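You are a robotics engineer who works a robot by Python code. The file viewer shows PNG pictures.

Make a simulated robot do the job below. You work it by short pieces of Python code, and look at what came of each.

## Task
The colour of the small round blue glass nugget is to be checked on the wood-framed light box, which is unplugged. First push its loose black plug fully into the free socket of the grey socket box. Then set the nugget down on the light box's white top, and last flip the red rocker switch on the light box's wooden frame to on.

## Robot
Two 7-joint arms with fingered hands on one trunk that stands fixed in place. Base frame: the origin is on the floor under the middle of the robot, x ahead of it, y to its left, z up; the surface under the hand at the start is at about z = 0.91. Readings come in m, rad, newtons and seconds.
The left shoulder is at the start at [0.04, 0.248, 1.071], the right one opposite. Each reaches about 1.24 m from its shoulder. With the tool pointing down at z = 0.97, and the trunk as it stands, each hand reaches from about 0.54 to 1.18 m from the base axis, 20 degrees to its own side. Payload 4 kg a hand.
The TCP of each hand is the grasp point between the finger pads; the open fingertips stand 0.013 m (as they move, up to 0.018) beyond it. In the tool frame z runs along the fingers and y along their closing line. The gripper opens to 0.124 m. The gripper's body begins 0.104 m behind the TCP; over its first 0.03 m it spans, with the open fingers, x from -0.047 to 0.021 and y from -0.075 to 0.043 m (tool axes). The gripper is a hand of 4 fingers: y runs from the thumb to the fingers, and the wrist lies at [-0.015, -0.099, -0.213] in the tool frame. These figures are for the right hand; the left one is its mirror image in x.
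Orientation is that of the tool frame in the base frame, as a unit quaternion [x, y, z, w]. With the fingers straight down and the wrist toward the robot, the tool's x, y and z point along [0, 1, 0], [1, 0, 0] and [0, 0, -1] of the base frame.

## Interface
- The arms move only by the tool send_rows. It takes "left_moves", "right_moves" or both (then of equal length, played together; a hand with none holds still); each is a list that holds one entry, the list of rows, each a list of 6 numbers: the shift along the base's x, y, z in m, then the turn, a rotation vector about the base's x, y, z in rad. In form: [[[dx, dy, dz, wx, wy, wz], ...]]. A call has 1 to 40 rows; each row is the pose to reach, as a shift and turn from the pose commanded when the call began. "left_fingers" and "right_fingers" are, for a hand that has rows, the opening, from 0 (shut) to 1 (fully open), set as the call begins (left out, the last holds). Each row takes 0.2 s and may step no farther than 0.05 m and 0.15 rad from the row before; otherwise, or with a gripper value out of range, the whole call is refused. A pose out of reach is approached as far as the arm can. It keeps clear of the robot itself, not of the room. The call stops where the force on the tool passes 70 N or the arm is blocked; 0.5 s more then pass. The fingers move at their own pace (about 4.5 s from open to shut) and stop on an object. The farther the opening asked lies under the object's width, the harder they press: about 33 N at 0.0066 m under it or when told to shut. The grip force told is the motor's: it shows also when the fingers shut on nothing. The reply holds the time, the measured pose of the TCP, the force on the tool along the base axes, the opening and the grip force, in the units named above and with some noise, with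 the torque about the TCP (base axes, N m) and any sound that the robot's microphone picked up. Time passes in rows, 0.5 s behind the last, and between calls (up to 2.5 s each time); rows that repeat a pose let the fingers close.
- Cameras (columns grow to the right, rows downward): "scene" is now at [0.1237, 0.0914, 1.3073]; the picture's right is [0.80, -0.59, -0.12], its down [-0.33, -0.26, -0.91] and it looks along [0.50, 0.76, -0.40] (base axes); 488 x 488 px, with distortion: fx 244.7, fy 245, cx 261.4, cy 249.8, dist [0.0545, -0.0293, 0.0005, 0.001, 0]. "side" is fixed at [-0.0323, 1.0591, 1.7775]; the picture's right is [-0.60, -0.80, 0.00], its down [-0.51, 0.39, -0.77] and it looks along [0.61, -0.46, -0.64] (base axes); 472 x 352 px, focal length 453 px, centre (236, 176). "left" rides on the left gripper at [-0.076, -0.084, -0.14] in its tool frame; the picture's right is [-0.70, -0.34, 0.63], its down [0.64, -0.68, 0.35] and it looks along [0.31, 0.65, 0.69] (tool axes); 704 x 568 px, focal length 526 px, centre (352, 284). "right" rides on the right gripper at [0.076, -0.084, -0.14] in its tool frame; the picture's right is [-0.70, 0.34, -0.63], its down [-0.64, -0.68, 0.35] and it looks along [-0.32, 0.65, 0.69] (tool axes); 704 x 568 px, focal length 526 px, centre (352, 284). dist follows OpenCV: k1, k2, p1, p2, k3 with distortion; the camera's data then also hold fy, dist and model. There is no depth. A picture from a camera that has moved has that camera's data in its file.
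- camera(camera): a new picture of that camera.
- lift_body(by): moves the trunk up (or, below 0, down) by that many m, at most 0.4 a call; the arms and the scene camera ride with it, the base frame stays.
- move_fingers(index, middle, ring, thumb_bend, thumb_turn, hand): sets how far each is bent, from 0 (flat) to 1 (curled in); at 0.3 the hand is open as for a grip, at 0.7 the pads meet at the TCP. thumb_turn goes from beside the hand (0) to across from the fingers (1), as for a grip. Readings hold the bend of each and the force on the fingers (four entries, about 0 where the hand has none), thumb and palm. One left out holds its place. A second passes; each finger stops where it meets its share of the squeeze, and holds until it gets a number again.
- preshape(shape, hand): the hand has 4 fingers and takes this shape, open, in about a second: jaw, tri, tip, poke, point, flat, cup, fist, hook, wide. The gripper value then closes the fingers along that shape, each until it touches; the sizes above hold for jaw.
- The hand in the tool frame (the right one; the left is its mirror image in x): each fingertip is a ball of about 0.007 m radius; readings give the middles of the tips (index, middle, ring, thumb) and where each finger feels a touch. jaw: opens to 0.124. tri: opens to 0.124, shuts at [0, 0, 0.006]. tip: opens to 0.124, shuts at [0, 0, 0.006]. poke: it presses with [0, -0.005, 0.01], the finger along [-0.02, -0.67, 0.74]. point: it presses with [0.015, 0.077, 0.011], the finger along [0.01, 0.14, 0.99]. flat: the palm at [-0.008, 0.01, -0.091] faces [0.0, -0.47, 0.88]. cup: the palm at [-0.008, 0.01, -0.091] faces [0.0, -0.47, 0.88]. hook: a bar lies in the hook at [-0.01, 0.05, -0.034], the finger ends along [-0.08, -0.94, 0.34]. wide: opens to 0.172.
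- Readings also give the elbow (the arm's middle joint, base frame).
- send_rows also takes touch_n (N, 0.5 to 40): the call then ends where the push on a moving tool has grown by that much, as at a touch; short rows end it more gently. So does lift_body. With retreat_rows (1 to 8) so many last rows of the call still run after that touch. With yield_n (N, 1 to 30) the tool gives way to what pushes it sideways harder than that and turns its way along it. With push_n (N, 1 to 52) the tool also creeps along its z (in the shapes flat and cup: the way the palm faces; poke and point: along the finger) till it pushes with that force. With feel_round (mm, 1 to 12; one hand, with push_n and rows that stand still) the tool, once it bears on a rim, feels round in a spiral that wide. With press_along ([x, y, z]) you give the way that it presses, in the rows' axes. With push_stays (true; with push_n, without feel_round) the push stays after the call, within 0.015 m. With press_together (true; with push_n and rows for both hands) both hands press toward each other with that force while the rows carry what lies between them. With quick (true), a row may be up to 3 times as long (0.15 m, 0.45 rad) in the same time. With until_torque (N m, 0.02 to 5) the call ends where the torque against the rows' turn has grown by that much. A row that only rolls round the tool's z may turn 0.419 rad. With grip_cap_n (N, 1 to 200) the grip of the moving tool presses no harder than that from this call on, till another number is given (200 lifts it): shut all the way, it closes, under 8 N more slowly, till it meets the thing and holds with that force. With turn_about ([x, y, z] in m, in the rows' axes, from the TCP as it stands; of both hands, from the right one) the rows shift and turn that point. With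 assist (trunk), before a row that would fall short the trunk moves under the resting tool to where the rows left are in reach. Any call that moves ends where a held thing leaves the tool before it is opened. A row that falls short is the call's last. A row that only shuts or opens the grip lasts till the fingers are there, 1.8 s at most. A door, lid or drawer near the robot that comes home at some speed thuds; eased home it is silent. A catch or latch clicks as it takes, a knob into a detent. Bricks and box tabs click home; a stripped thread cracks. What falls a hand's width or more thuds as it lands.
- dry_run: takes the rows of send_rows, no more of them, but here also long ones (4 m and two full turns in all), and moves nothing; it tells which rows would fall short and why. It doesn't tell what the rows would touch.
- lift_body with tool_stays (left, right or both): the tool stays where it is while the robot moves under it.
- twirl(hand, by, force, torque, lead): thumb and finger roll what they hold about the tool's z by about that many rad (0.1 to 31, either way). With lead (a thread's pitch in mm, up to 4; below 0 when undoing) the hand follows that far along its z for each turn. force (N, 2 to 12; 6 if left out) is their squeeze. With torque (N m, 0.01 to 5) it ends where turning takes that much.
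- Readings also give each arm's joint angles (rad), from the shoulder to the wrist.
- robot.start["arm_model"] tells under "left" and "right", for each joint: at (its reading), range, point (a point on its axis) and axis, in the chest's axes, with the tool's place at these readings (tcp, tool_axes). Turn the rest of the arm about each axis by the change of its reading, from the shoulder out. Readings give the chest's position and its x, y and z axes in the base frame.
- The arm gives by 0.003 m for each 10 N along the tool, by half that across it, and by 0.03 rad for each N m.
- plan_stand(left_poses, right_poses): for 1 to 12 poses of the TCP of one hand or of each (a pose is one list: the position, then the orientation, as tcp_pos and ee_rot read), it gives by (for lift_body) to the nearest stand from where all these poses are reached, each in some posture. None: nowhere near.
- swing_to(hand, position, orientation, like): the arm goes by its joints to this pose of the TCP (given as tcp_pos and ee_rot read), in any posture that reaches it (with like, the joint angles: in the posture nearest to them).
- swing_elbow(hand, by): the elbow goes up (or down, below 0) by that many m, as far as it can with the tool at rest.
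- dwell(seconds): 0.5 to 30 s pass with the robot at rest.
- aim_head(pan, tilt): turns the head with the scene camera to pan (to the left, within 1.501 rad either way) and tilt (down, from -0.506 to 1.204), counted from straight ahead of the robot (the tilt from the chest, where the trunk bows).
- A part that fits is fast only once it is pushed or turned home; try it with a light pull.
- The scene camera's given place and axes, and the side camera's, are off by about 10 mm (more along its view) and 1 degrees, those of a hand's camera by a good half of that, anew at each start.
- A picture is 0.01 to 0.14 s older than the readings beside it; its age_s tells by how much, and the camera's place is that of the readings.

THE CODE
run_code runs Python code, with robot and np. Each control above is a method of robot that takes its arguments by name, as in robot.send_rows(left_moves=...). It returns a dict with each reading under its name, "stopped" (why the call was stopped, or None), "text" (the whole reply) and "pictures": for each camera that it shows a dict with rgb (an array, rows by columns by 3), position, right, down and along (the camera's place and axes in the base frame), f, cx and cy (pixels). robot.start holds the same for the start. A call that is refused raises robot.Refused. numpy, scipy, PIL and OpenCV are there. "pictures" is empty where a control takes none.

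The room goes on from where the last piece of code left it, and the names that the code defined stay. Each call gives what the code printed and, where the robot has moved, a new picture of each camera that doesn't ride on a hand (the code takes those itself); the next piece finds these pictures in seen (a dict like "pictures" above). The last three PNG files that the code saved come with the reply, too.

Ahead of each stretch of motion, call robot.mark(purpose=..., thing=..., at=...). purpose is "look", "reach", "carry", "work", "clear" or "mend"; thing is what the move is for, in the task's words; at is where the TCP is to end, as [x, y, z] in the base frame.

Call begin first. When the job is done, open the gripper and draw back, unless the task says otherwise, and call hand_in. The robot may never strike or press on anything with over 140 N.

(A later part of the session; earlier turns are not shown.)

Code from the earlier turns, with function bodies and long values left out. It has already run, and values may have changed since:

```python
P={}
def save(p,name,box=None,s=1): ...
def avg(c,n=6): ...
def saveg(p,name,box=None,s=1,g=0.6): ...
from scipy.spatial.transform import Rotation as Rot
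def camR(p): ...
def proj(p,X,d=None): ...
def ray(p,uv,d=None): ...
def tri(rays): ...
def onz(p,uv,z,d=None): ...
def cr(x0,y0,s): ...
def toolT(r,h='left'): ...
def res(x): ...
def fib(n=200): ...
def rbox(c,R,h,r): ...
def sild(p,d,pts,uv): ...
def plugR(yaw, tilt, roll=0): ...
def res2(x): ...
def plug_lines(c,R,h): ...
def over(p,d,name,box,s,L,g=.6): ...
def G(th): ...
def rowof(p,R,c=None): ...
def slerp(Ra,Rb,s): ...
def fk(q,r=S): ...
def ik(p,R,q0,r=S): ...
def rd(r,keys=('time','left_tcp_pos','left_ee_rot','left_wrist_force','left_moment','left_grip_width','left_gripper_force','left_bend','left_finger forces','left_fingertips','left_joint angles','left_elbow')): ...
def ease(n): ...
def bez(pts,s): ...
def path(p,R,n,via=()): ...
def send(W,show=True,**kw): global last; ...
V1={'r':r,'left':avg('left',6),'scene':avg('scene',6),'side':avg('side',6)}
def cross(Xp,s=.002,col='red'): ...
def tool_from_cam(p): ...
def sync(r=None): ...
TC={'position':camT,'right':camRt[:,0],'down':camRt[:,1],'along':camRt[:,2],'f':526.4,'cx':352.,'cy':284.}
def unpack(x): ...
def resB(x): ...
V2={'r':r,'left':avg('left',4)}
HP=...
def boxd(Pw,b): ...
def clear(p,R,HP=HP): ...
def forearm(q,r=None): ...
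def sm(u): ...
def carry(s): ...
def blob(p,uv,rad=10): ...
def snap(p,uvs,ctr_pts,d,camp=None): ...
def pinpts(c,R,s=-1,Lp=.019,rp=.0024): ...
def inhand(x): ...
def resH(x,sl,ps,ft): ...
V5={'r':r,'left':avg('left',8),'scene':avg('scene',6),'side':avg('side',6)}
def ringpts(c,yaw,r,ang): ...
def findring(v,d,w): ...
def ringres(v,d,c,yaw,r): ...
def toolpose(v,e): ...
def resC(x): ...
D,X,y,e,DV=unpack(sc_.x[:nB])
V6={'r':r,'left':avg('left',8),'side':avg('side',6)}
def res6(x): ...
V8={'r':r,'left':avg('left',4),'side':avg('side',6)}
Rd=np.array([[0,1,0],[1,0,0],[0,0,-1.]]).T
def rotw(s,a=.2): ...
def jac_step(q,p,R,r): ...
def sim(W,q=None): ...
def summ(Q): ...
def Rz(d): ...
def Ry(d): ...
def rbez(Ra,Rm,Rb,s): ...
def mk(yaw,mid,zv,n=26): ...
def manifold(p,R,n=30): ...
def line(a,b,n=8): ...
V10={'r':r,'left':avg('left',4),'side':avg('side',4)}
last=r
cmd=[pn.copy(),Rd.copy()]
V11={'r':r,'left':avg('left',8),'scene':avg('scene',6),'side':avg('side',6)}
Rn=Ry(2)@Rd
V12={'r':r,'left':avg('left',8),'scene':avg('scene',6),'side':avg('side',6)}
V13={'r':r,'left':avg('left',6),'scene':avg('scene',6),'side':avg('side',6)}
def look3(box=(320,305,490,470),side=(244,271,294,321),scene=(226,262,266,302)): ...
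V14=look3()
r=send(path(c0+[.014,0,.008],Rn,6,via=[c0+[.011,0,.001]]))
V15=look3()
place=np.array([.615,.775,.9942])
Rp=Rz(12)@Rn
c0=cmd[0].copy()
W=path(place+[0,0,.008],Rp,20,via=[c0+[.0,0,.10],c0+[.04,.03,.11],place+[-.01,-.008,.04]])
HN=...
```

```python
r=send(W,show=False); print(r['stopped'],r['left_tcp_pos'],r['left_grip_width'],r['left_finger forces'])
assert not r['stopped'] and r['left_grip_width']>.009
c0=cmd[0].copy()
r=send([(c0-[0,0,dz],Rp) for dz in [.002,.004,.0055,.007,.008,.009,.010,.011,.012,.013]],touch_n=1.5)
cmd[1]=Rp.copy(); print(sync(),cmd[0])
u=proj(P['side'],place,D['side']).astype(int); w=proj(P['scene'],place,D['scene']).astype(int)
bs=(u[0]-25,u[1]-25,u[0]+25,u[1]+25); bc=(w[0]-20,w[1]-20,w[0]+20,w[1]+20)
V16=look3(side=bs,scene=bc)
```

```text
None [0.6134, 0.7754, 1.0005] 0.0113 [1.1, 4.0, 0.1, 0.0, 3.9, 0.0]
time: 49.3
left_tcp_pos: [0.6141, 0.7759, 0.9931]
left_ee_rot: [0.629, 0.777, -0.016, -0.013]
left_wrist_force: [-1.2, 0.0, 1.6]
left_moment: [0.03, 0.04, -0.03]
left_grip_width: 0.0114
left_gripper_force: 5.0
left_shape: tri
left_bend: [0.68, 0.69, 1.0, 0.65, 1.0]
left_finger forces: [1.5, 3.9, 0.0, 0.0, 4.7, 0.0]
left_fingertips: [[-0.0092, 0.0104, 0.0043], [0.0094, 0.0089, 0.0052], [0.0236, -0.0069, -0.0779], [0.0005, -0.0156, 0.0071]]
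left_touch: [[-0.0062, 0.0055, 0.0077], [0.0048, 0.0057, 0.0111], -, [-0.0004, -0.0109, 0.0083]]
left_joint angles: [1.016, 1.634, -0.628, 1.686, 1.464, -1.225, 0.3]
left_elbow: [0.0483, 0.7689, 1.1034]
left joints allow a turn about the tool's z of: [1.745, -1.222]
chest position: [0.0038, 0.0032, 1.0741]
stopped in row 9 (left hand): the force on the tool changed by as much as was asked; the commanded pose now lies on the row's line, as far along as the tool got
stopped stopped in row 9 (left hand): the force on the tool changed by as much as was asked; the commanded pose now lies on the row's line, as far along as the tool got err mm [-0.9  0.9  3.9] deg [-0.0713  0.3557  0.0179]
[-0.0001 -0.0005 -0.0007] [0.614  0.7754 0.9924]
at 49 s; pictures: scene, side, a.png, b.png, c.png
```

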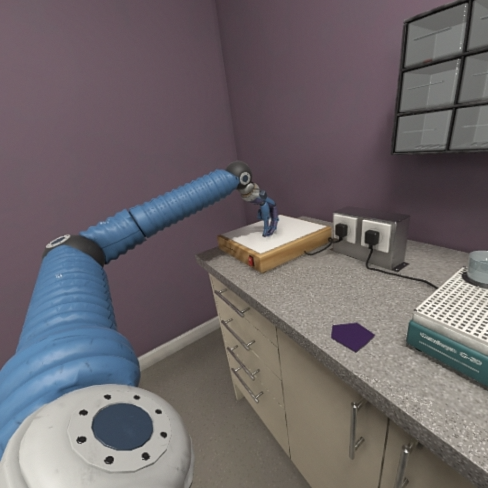

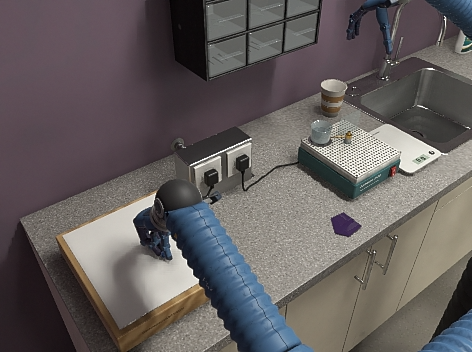

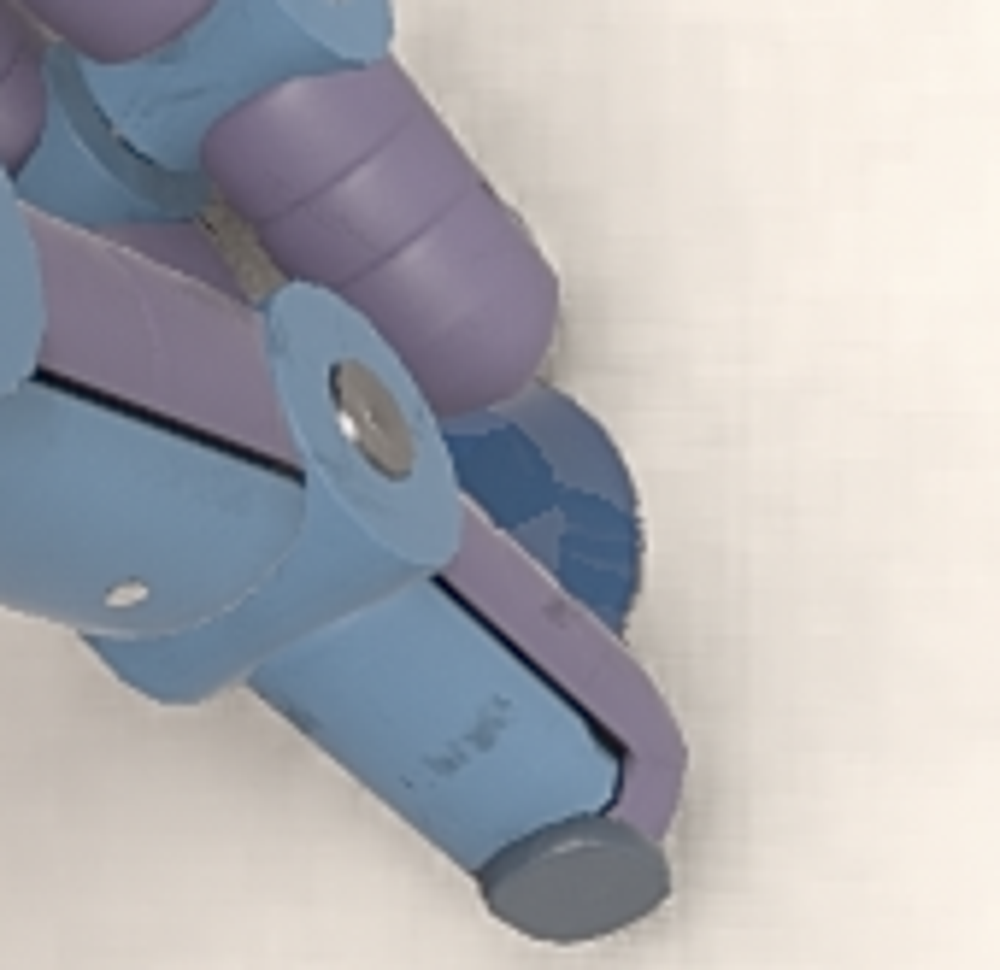

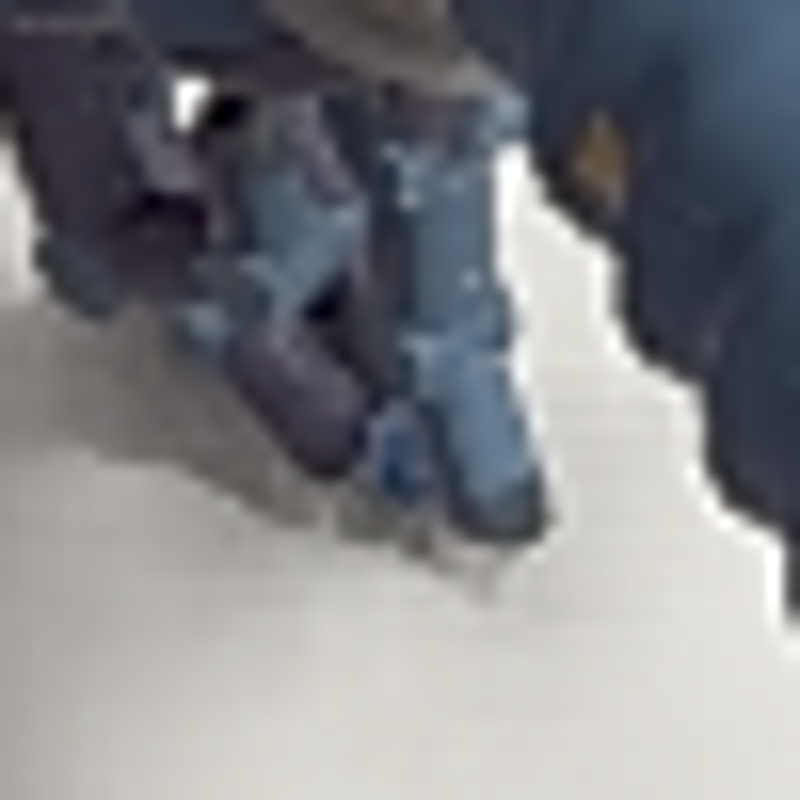

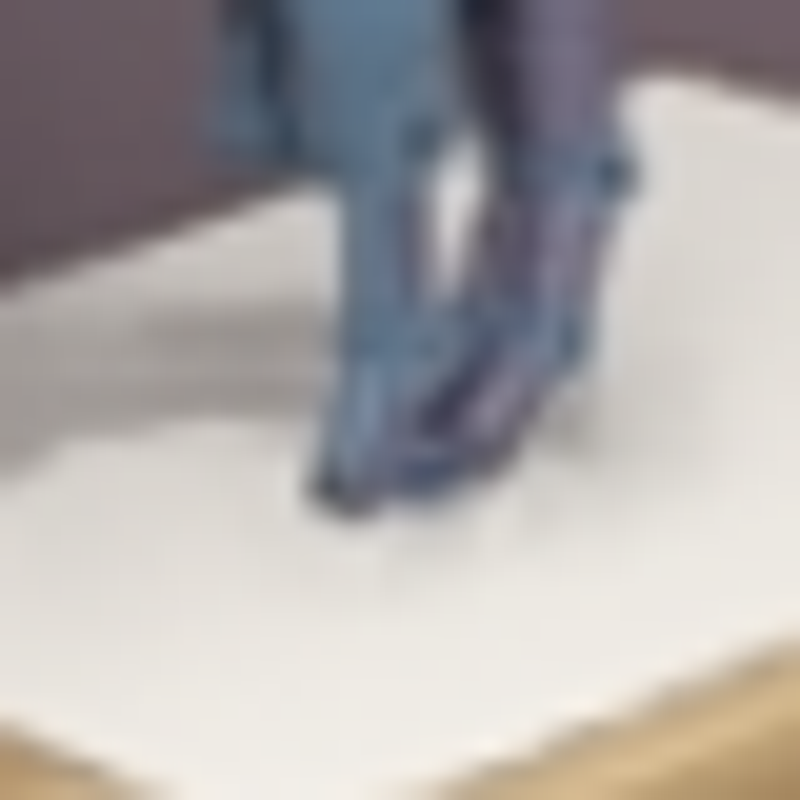

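```python
sd_={'rgb':np.mean([V['side']['rgb'] for V in (P,V5,V6,V8,V11,V10)],0)}
saveg(sd_,'a.png',(210,272,238,300),32,.7)
saveg(P['scene'],'b.png',(240,250,262,272),40,.7)
saveg(P['left'],'c.png',(510,535,570,568),16,.7)
for V in (V1,V2,V10,V11,V12,V13,V14,V15,V16): print(proj(V['left'],X['sw'],D['left']))
```

```text
[2005.3162 1985.6245]
[-6337.046  -9245.2559]
[-111.4256  468.8832]
[293.5049 393.2782]
[174.2804 349.9461]
[166.1521 347.6522]
[166.0713 346.5218]
[191.6886 374.1099]
[931.5741 870.2006]
at 49 s; pictures: a.png, b.png, c.png
```

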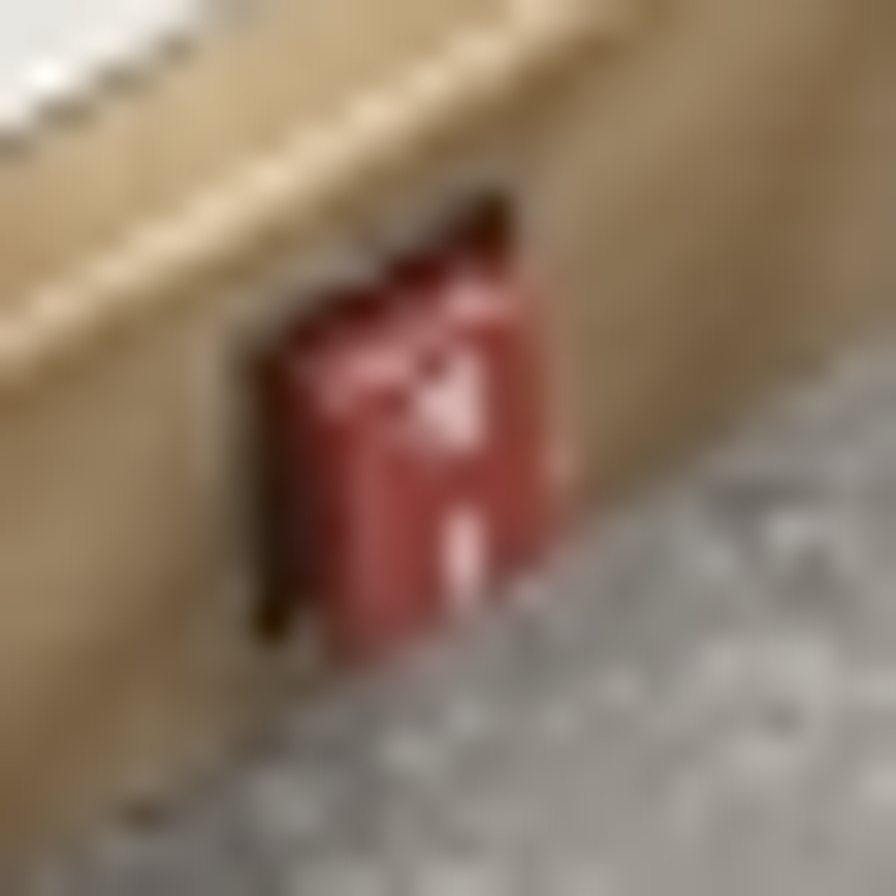

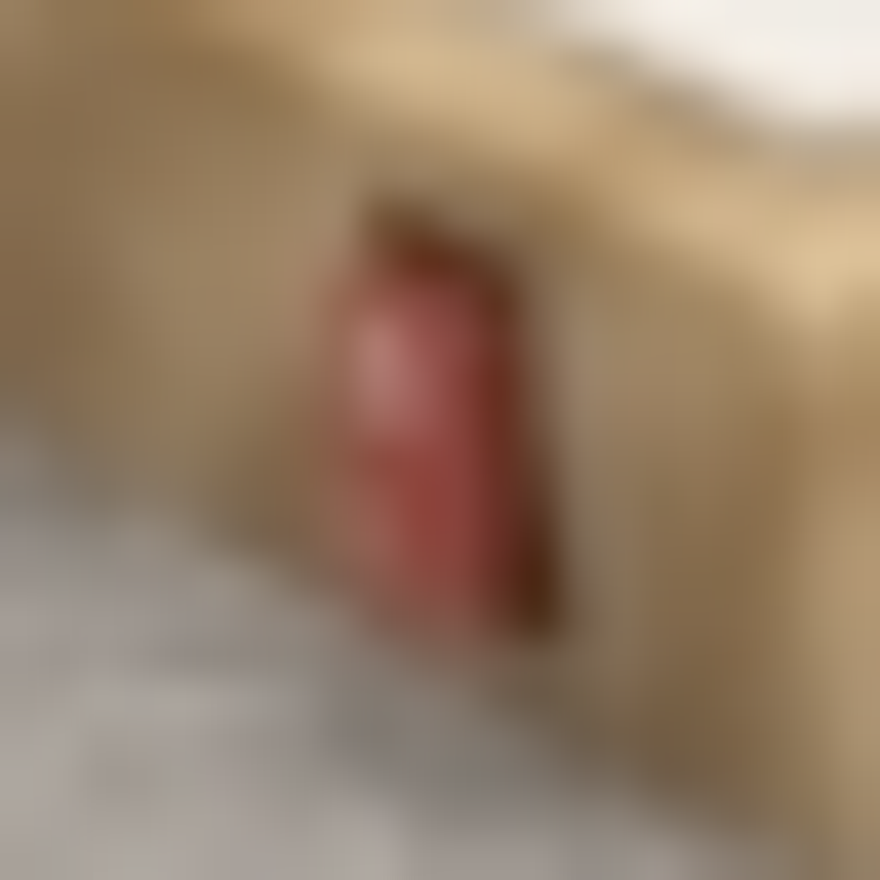

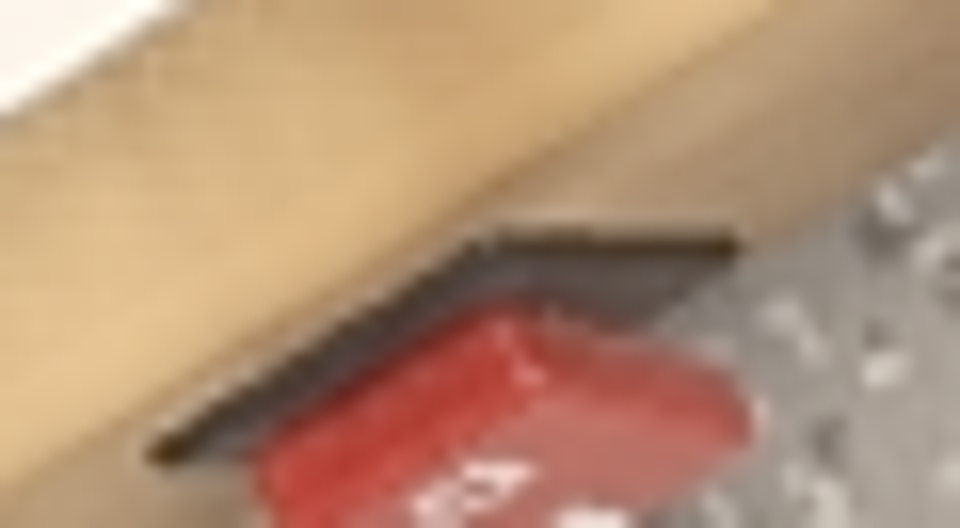

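```python
saveg(V12['left'],'a.png',None,1.4,.7)
saveg(V14['left'],'b.png',None,1.4,.7)
saveg(V15['left'],'c.png',None,1.4,.7)
```

```text
at 49 s; pictures: a.png, b.png, c.png
```

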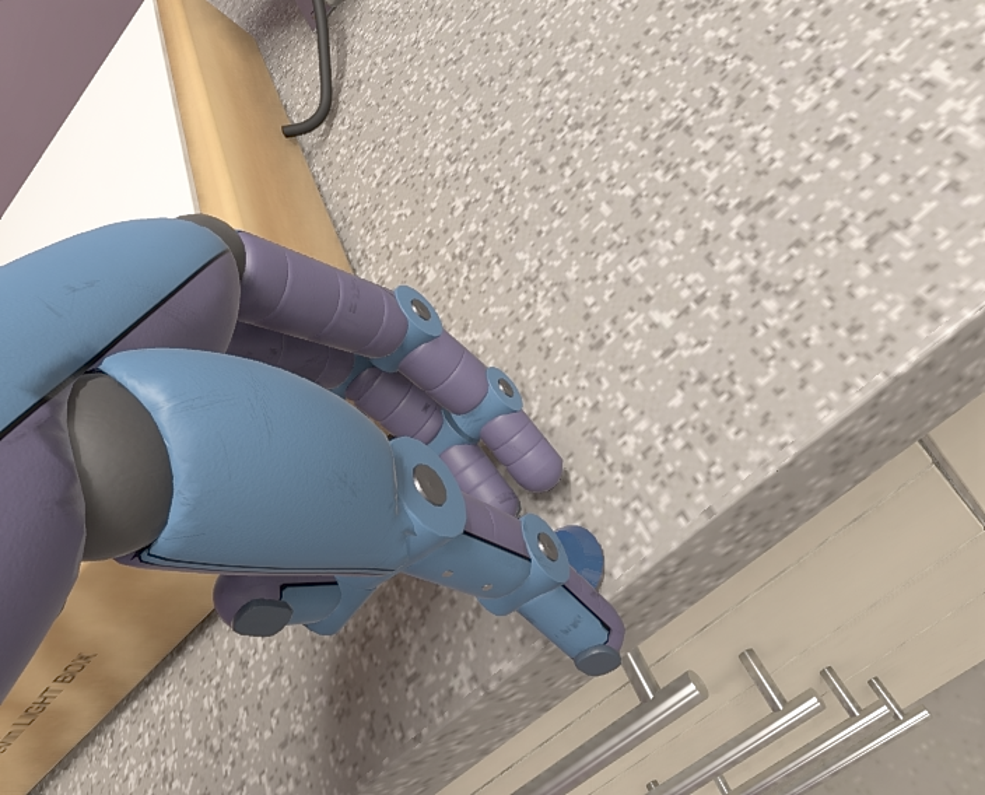

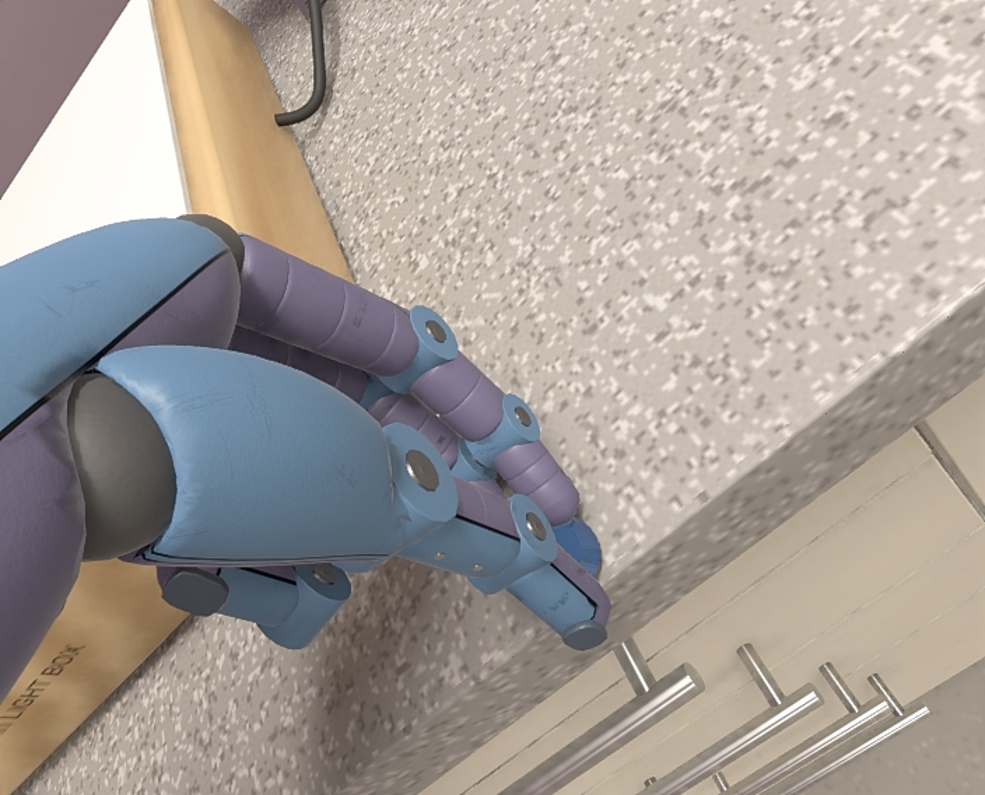

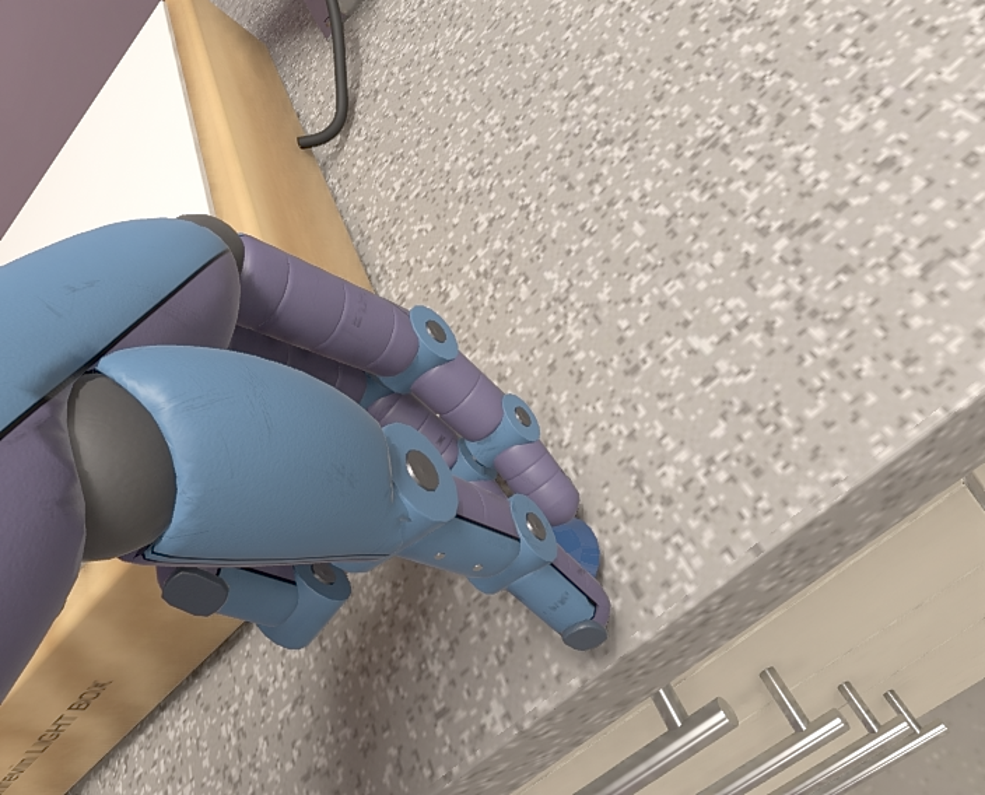

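```python
e1=cr(210,272,32); e2=cr(240,250,40); e3=cr(510,535,16)
Om,er=tri([ray(P['side'],e1(445,405),D['side']),ray(P['scene'],e2(385,370),D['scene']),ray(P['left'],e3(472,487),DV['left'])]); print('O',Om,er)
Im,er=tri([ray(P['side'],e1(464,555),D['side']),ray(P['left'],e3(598,524),DV['left'])]); print('I',Im,er)
print('bezel top right',tri([ray(P['side'],e1(505,185),D['side']),ray(P['scene'],e2(520,270),D['scene']),ray(P['left'],e3(490,233),DV['left'])]))
print('bezel bottom right',tri([ray(P['scene'],e2(565,650),D['scene']),ray(P['left'],e3(745,240),DV['left'])]))
print('bezel top left',tri([ray(P['side'],e1(240,330),D['side']),ray(P['scene'],e2(365,190),D['scene']),ray(P['left'],e3(145,462),DV['left'])]))
tipP=np.array([-.015,.076,.004]); dirP=np.array([-.01,.14,.99])
FB=np.array([[x_,y_,z_,0] for x_ in np.linspace(-.028,.047,4) for y_ in np.linspace(-.047,.047,5) for z_ in np.linspace(-.145,-.014,6)]+[[-.076,-.084,-.14,.025],[.015,-.099,-.213,.05]])
ball=Im+[-.007+.005,0,0]
qn=np.array(last['left_joint angles']); out=[]
for yaw in [-30,-15,0,15,30]:
  for pit in [35,45,55]:
    for roll in [0,30,45,60,75]:
        R=Rz(yaw)@Ry(-pit)@Rz(roll)@Rd; p=ball-R@tipP; cl=clear(p,R,FB)
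        if min(cl.values())<3: continue
        q,c=ik(p-[.03,0,0],R,np.array([1.2,2.0,-1.0,2.3,1.0,-.6,1.2]),last)
        out.append((np.abs(q-qn).sum().round(2),yaw,pit,roll,round(np.degrees(np.arccos((R@dirP)[0]))),cl['table'],cl['light'],q.round(2),round(c,3),fk(q,last)[0][3].round(2),forearm(q)['table']))
for o in sorted(out,key=lambda a:a[0]): print(*o)
```

```text
O [0.4804 0.704  0.9567] [0.7, 0.4, 0.7]
I [0.4786 0.704  0.9418] [0.7, 0.7]
bezel top right (array([0.488 , 0.6933, 0.9658]), [0.7, 0.8, 1.2])
bezel bottom right (array([0.4864, 0.6914, 0.933 ]), [0.8, 0.8])
bezel top left (array([0.4878, 0.7158, 0.9666]), [0.7, 0.3, 0.6])
at 49 s; pictures: none, as the robot has not moved
```

```python
FB=np.array([[.009,.032,-.04,.013],[.009,0,-.04,.012],[.026,.02,-.045,.013],[.025,-.005,-.05,.012],[0,.0,-.022,.01],[0,-.015,-.03,.012],[0,-.02,-.06,.016],[.027,.0,-.11,.025],[.027,.02,-.095,.02],[0,-.03,-.115,.025],[-.076,-.084,-.14,.025],[.015,-.099,-.213,.05],[.015,-.06,-.17,.04]])
out=[]
for yaw in [-30,-15,0,15]:
  for pit in [30,40,50]:
    for roll in [0,20,40,60]:
        R=Rz(yaw)@Ry(-pit)@Rz(roll)@Rd; p=ball-R@tipP; cl=clear(p,R,FB)
        if min(cl.values())<5: continue
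        q,c=ik(p-[.03,0,0],R,np.array([1.2,2.0,-1.0,2.3,1.0,-.6,1.2]),last)
        out.append((np.abs(q-qn).sum().round(2),yaw,pit,roll,round(np.degrees(np.arccos((R@dirP)[0]))),cl['table'],cl['light'],q.round(2),round(c,3),fk(q,last)[0][3].round(2),forearm(q)['table']))
for o in sorted(out,key=lambda a:a[0]): print(*o)
```

```text
4.31 -30 30 40 56 8 57 [ 1.84  2.31 -1.65  2.19  1.81 -0.57  0.03] 0.015 [-0.28  0.66  1.03] 248
4.39 -30 30 60 57 17 61 [ 1.15  2.35 -1.36  2.32  1.17 -0.2   1.16] 0.002 [-0.24  0.64  1.26] 255
4.97 -15 30 40 54 8 61 [ 1.36  2.33 -1.48  2.34  0.89 -0.27  1.18] 0.002 [-0.27  0.65  1.19] 250
4.98 15 30 60 59 17 44 [ 0.73  2.18 -0.9   2.49  0.64 -1.14  2.46] 2.548 [-0.1   0.69  1.31] 195
5.0 -30 40 60 49 7 62 [ 1.33  2.33 -1.52  2.3   1.06 -0.1   1.24] 0.003 [-0.27  0.65  1.2 ] 248
5.16 0 30 60 56 17 55 [ 1.25  2.2  -1.3   2.49  0.61 -0.93  2.03] 0.531 [-0.21  0.69  1.2 ] 223
5.19 -15 30 60 55 17 60 [ 1.44  2.28 -1.44  2.44  0.78 -0.65  1.6 ] 0.003 [-0.26  0.66  1.16] 246
5.25 15 30 40 57 8 56 [ 1.11  2.21 -1.26  2.49  0.41 -0.92  2.08] 2.189 [-0.19  0.69  1.24] 209
5.55 0 30 40 54 8 61 [ 1.53  2.28 -1.53  2.46  0.57 -0.68  1.58] 0.004 [-0.27  0.67  1.13] 238
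5.82 15 40 60 50 6 42 [ 0.62  2.2  -0.95  2.49  0.34 -1.09  2.77] 6.976 [-0.07  0.68  1.33] 170
5.96 -15 40 60 45 7 62 [ 1.68  2.31 -1.65  2.44  0.63 -0.57  1.66] 0.006 [-0.29  0.65  1.08] 239
6.04 0 40 60 46 6 56 [ 1.45  2.21 -1.52  2.49  0.36 -0.85  2.15] 1.603 [-0.23  0.69  1.14] 211
at 49 s; pictures: none, as the robot has not moved
```

```python
tipK=np.array([0,0,.005]); dirK=np.array([.02,-.67,.74])
FK_=np.r_[FB[[0,1,2,3,7,8,9,10,11,12]],[[-.005,.018,-.012,.01],[-.007,.034,-.04,.012],[0,-.04,-.04,.015],[0,-.035,-.07,.016]]]
c0=cmd[0].copy(); out=[]
for nm,tp_,dr,M,cands in [('point',tipP,dirP,FB,[(-30,30,60),(-15,30,60),(-15,37,70),(-25,45,80),(-15,30,40)]),
   ('poke',tipK,dirK,FK_,[(y_,p_,r_) for y_ in(0,15,30) for p_ in(35,50,60) for r_ in(70,90)])]:
    for yaw,pit,roll in cands:
        R=Rz(yaw)@Ry(-pit)@Rz(roll)@Rd; p=ball-R@tp_; cl=clear(p,R,M); pe=p-[.03,0,0]
        W=[(bez([c0,c0+[0,0,.09],np.array([pe[0]-.01,pe[1],1.08]),pe],s),slerp(Rp,R,rotw(s))) for s in ease(16)]
        s_=summ(sim(W)); print(nm,yaw,pit,roll,'off',round(np.degrees(np.arccos((R@dr)[0]))),cl['table'],cl['light'],*s_.values())
```

```text
point -30 30 60 off 57 17 61 0.1 4.81 -0.35 0.2 (1.1, 1.21) 255 [ 1.36  2.32 -1.43  2.32  1.3  -0.35  0.96] [-0.27  0.65  1.19]
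point -15 30 60 off 55 17 60 0.14 5.59 -0.64 0.08 (1.1, 1.22) 246 [ 1.46  2.28 -1.45  2.44  0.79 -0.66  1.58] [-0.26  0.67  1.15]
point -15 37 70 off 49 16 60 0.18 6.09 -0.68 0.04 (1.1, 1.22) 238 [ 1.51  2.27 -1.49  2.47  0.67 -0.73  1.88] [-0.26  0.67  1.14]
point -25 45 80 off 44 16 61 0.19 6.3 -0.52 0.09 (1.1, 1.22) 244 [ 1.57  2.3  -1.55  2.43  0.8  -0.56  1.84] [-0.28  0.66  1.12]
point -15 30 40 off 54 8 61 0.13 5.25 -0.36 0.17 (1.1, 1.21) 250 [ 1.51  2.32 -1.54  2.34  1.04 -0.36  0.99] [-0.28  0.65  1.14]
poke 0 35 70 off 77 40 0 0.2 5.42 -0.87 0.14 (1.1, 1.22) 214 [ 1.3   2.13 -1.26  2.38  0.67 -0.99  2.12] [-0.18  0.71  1.18]
poke 0 35 90 off 66 37 5 0.22 5.04 -1.03 0.15 (1.1, 1.22) 218 [ 1.17  2.09 -1.12  2.36  0.86 -1.18  2.36] [-0.15  0.71  1.2 ]
poke 0 50 70 off 66 33 5 0.25 6.9 -0.7 0.1 (1.1, 1.21) 199 [ 1.59  2.17 -1.57  2.42  0.34 -0.9   2.31] [-0.22  0.7   1.1 ]
poke 0 50 90 off 56 29 9 0.26 6.42 -0.82 0.1 (1.1, 1.22) 203 [ 1.39  2.13 -1.37  2.41  0.57 -1.05  2.58] [-0.19  0.71  1.16]
poke 0 60 70 off 59 23 9 0.29 7.88 -0.59 0.09 (1.03, 1.21) 190 [ 1.84  2.22 -1.8   2.42  0.13 -0.85  2.39] [-0.24  0.68  1.03]
poke 0 60 90 off 51 19 12 0.3 7.43 -0.7 0.08 (1.1, 1.22) 193 [ 1.59  2.16 -1.59  2.43  0.36 -0.99  2.69] [-0.22  0.7   1.1 ]
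poke 15 35 70 off 68 40 4 0.23 5.45 -1.02 0.1 (1.1, 1.22) 201 [ 1.18  2.06 -1.15  2.41  0.65 -1.3   2.35] [-0.14  0.72  1.19]
poke 15 35 90 off 55 37 9 0.25 5.2 -1.12 0.14 (1.1, 1.22) 208 [ 1.1   2.01 -1.02  2.37  0.87 -1.47  2.6 ] [-0.11  0.73  1.2 ]
poke 15 50 70 off 56 33 9 0.27 6.88 -0.85 0.04 (1.1, 1.21) 179 [ 1.39  2.07 -1.42  2.47  0.31 -1.26  2.56] [-0.17  0.72  1.15]
poke 15 50 90 off 45 29 14 0.29 6.45 -0.95 0.06 (1.1, 1.21) 185 [ 1.26  2.04 -1.25  2.45  0.57 -1.38  2.81] [-0.14  0.73  1.17]
poke 15 60 70 off 49 23 12 0.31 7.88 -0.75 0.03 (1.1, 1.21) 165 [ 1.57  2.09 -1.65  2.49  0.06 -1.26  2.68] [-0.18  0.72  1.1 ]
poke 15 60 90 off 38 19 16 0.32 7.45 -0.83 0.03 (1.1, 1.21) 170 [ 1.42  2.05 -1.46  2.48  0.34 -1.36  2.93] [-0.16  0.73  1.13]
poke 30 35 70 off 60 40 8 0.25 5.49 -1.12 0.11 (1.1, 1.21) 187 [ 1.07  1.95 -1.01  2.4   0.71 -1.62  2.54] [-0.08  0.74  1.19]
poke 30 35 90 off 46 37 -3 0.27 5.36 -1.18 0.16 (1.1, 1.21) 201 [ 1.03  1.9  -0.92  2.35  0.92 -1.75  2.8 ] [-0.06  0.75  1.18]
poke 30 50 70 off 48 33 12 0.29 6.78 -0.96 0.04 (1.1, 1.21) 154 [ 1.2   1.95 -1.25  2.48  0.38 -1.63  2.73] [-0.1   0.74  1.16]
poke 30 50 90 off 35 29 4 0.31 6.51 -1.03 0.01 (1.1, 1.21) 167 [ 1.15  1.92 -1.12  2.44  0.64 -1.71  2.99] [-0.08  0.75  1.16]
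poke 30 60 70 off 41 23 15 0.32 7.7 -0.87 0.01 (1.1, 1.21) 133 [ 1.32  1.94 -1.44  2.5   0.15 -1.66  2.84] [-0.1   0.75  1.13]
poke 30 60 90 off 28 19 9 0.34 7.41 -0.92 -0.11 (1.1, 1.21) 145 [ 1.26  1.91 -1.3   2.48  0.43 -1.71  3.11] [-0.08  0.75  1.14]
at 49 s; pictures: none, as the robot has not moved
```

```python
Rk=Rz(13)@Ry(-45)@Rz(88)@Rd
pk=Im+[-.007,0,0]-Rk@tipK   # first touch
pe=pk+[-.03,0,.004]
c0=cmd[0]+[-.001,0,.001]
W=[(bez([c0,c0+[0,0,.10],np.array([pe[0]-.01,pe[1]+.02,1.08]),pe+[-.012,.003,.06],pe],s),slerp(Rp,Rk,rotw(s,.15))) for s in ease(24)]
HT=np.r_[HP,[[-.009,.022,.005,.008],[.009,.022,.005,.008]]]
print([min(clear(p,R,HT).values()) for p,R in W]); print(summ(sim(W)))
print(max(Rot.from_matrix(b[1]@a[1].T).magnitude() for a,b in zip(W[:-1],W[1:])))
d=robot.dry_run(left_moves=[[rowof(*w) for w in W]+[rowof(pk+[.008,0,0],Rk)]])['text']; print(d)
assert d.startswith('every row') and min(min(clear(p,R,HT).values()) for p,R in W[2:])>12
robot.mark(purpose='clear',thing='blue glass nugget',at=[float(v) for v in c0+[0,0,.05]])
r=send([(c0,Rp)]*3,left_fingers=0.25,show=False); print(r['left_grip_width'],r['left_finger forces'],r['left_wrist_force'])
assert r['left_grip_width']>.022
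robot.mark(purpose='reach',thing='red rocker switch',at=[float(v) for v in pk])
r=send(W)
assert not r['stopped']
r=robot.preshape(shape='poke',hand='left'); rd(r); last=r
V17=look3(box=(250,200,650,568),side=(200,250,270,320),scene=(222,235,272,285))
```

```text
[2, 9, 18, 27, 36, 45, 52, 57, 59, 59, 56, 52, 49, 46, 43, 38, 34, 33, 33, 34, 34, 29, 23, 20]
{'step': 0.18, 'tot': 6.33, 'q6': -0.95, 'lim': 0.08, 'ez': (1.1, 1.22), 'fa': 200, 'end': array([ 1.29,  2.05, -1.23,  2.44,  0.65, -1.36,  2.66]), 'elb': array([-0.15,  0.72,  1.17])}
0.1137899284414549
every row is in reach
left fingertips at the last pose, as now bent (base frame): [[0.484, 0.715, 0.948], [0.472, 0.712, 0.936], [0.407, 0.681, 0.983], [0.484, 0.689, 0.94]]
0.0302 [0.1, 0.1, 0.0, 0.1, 0.0, 0.1] [-1.2, -1.2, 0.0]
time: 55.6
left_tcp_pos: [0.4377, 0.7029, 0.9496]
left_ee_rot: [-0.088, 0.92, 0.049, 0.379]
left_wrist_force: [0.5, -0.5, 0.1]
left_moment: [0.01, 0.0, 0.03]
left_grip_width: 0.0303
left_gripper_force: 0.1
left_shape: tri
left_bend: [0.6, 0.6, 0.95, 0.6, 1.0]
left_finger forces: [0.0, 0.0, 0.1, 0.0, 0.0, 0.0]
left_fingertips: [[-0.0093, 0.0221, 0.0052], [0.0094, 0.0228, 0.0051], [0.024, -0.0102, -0.0679], [0.0, -0.0221, 0.0067]]
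left_joint angles: [1.295, 2.065, -1.232, 2.45, 0.66, -1.367, 2.655]
left_elbow: [-0.1561, 0.7229, 1.1677]
left joints allow a turn about the tool's z of: [6.283, -0.698]
chest position: [0.0032, 0.0036, 1.0752]
stopped None err mm [-0.4642 -0.3244  0.297 ] deg [-0.0825  0.0529 -0.1007]
time: 57.2
left_tcp_pos: [0.4374, 0.7029, 0.9498]
left_ee_rot: [-0.088, 0.92, 0.049, 0.379]
left_wrist_force: [-0.1, -0.1, 0.0]
left_moment: [0.01, 0.01, 0.0]
left_grip_width: 0.0
left_gripper_force: 0.0
left_shape: poke
left_bend: [0.67, 0.9, 0.93, 0.4, 0.96]
left_finger forces: [0.0, 0.1, 0.0, 0.1, 0.0, 0.0]
left_fingertips: [[-0.0004, 0.0083, 0.0079], [0.0096, -0.0073, -0.0521], [0.0236, -0.0101, -0.0628], [-0.0112, 0.0106, -0.045]]
left_joint angles: [1.295, 2.065, -1.23, 2.45, 0.661, -1.367, 2.653]
left_elbow: [-0.1526, 0.721, 1.1701]
chest position: [0.0031, 0.0035, 1.0752]
at 57 s; pictures: scene, side, a.png, b.png, c.png
```

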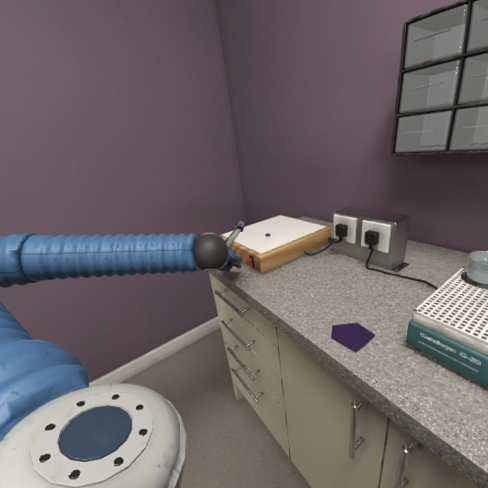

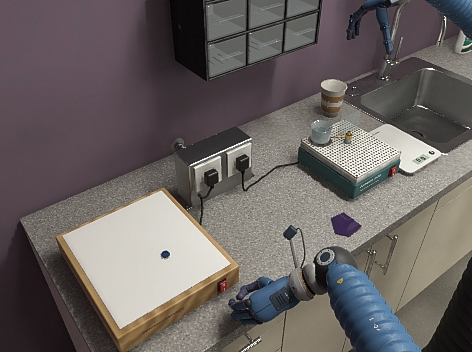

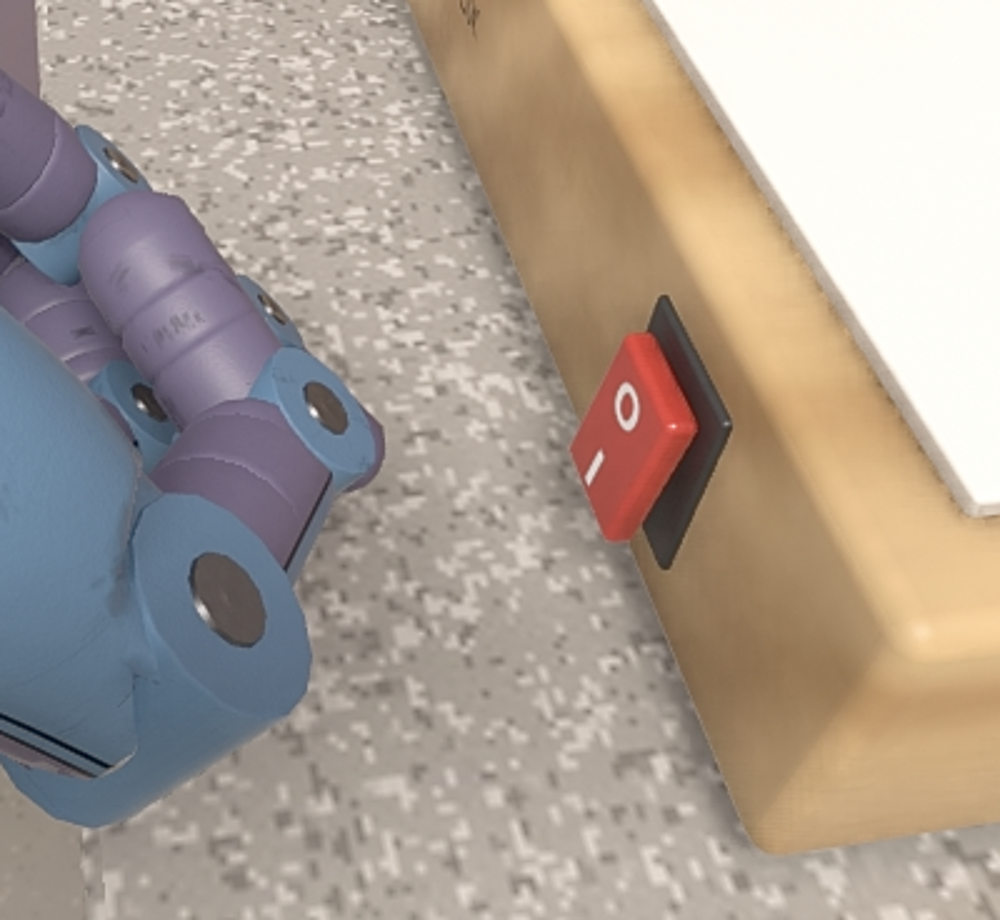

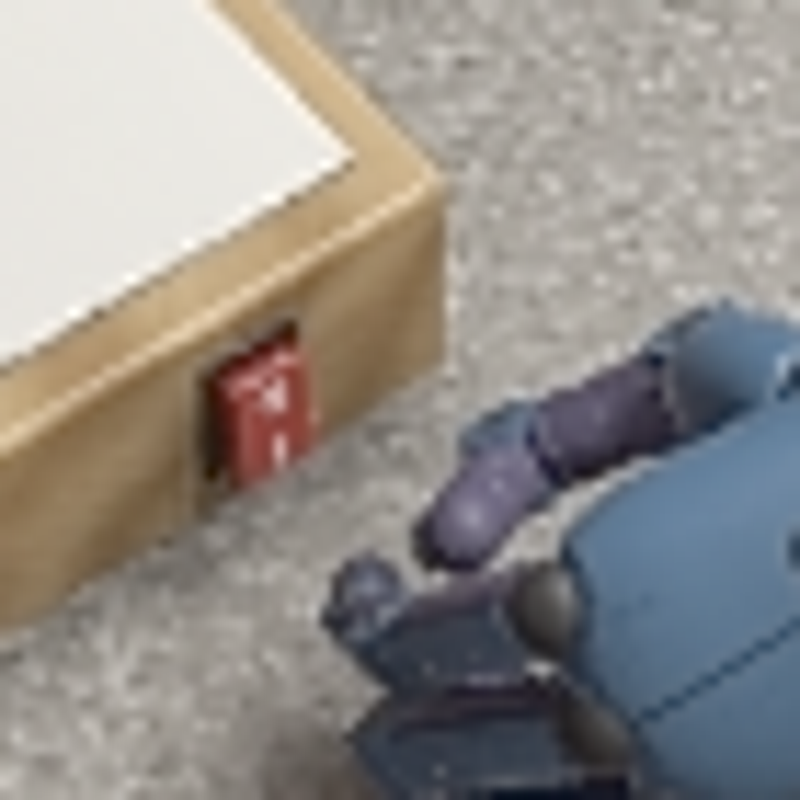

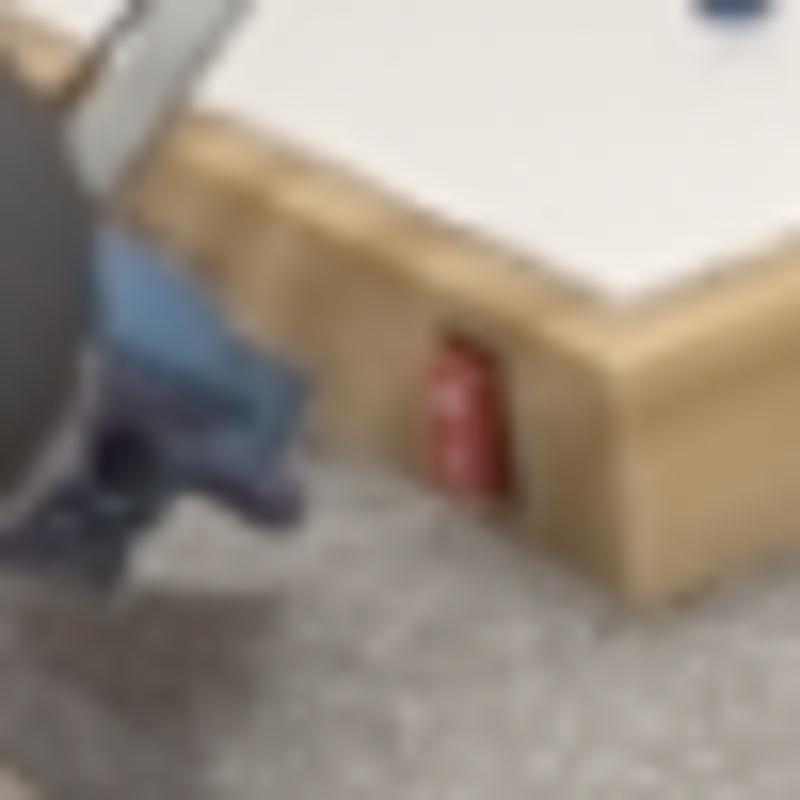

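```python
e4=cr(250,200,2.5)
Im2,er=tri([ray(P['side'],e1(464,555),D['side']),ray(V17['left'],e4(594,468),D['left'])]); print(Im2,er,proj(V17['left'],Im,D['left']),e4(594,468))
print(proj(V17['left'],X['C'],D['left']),e4(975,504))
TC['rgb']=V17['left']['rgb']
L=cross(np.array([0,0,.005]),col='red')+sum([cross(np.array(f),col='yellow') for f in last['left_fingertips']],[])
over(TC,D['left'],'a.png',(260,240,440,420),5,L,.7)
t,R=tool_from_cam(V17['left']); print(t,cmd[0],sync()); tp=np.array(last['left_fingertips'])@R.T+t; print(tp)
over(V17['scene'],D['scene'],'b.png',(222,235,272,285),16,cross(tp[0],col='yellow')+cross(t+R@tipK),.7)
over(V17['side'],D['side'],'c.png',(210,270,260,320),16,cross(tp[0],col='yellow')+cross(t+R@tipK),.7)
print(robot.dry_run(left_moves=[[[0,0,0,0,0,0]]])['text'])
```

```text
[0.4791 0.7038 0.9405] [0.8, 0.8] [488.871  383.6506] (487.6, 387.2)
[644.0211 399.7825] (640.0, 401.6)
[0.4374 0.7004 0.9493] [0.4382 0.7032 0.9493] [-0.0001 -0.0004 -0.0001]
[[0.4415 0.7098 0.9441]
 [0.3963 0.6839 0.9793]
 [0.3798 0.6778 0.9769]
 [0.4122 0.7052 0.9893]]
every row is in reach
left fingertips at the last pose, as now bent (base frame): [[0.442, 0.712, 0.944], [0.397, 0.687, 0.979], [0.38, 0.68, 0.977], [0.413, 0.707, 0.989]]
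at 57 s; pictures: scene, side, a.png, b.png, c.png
```

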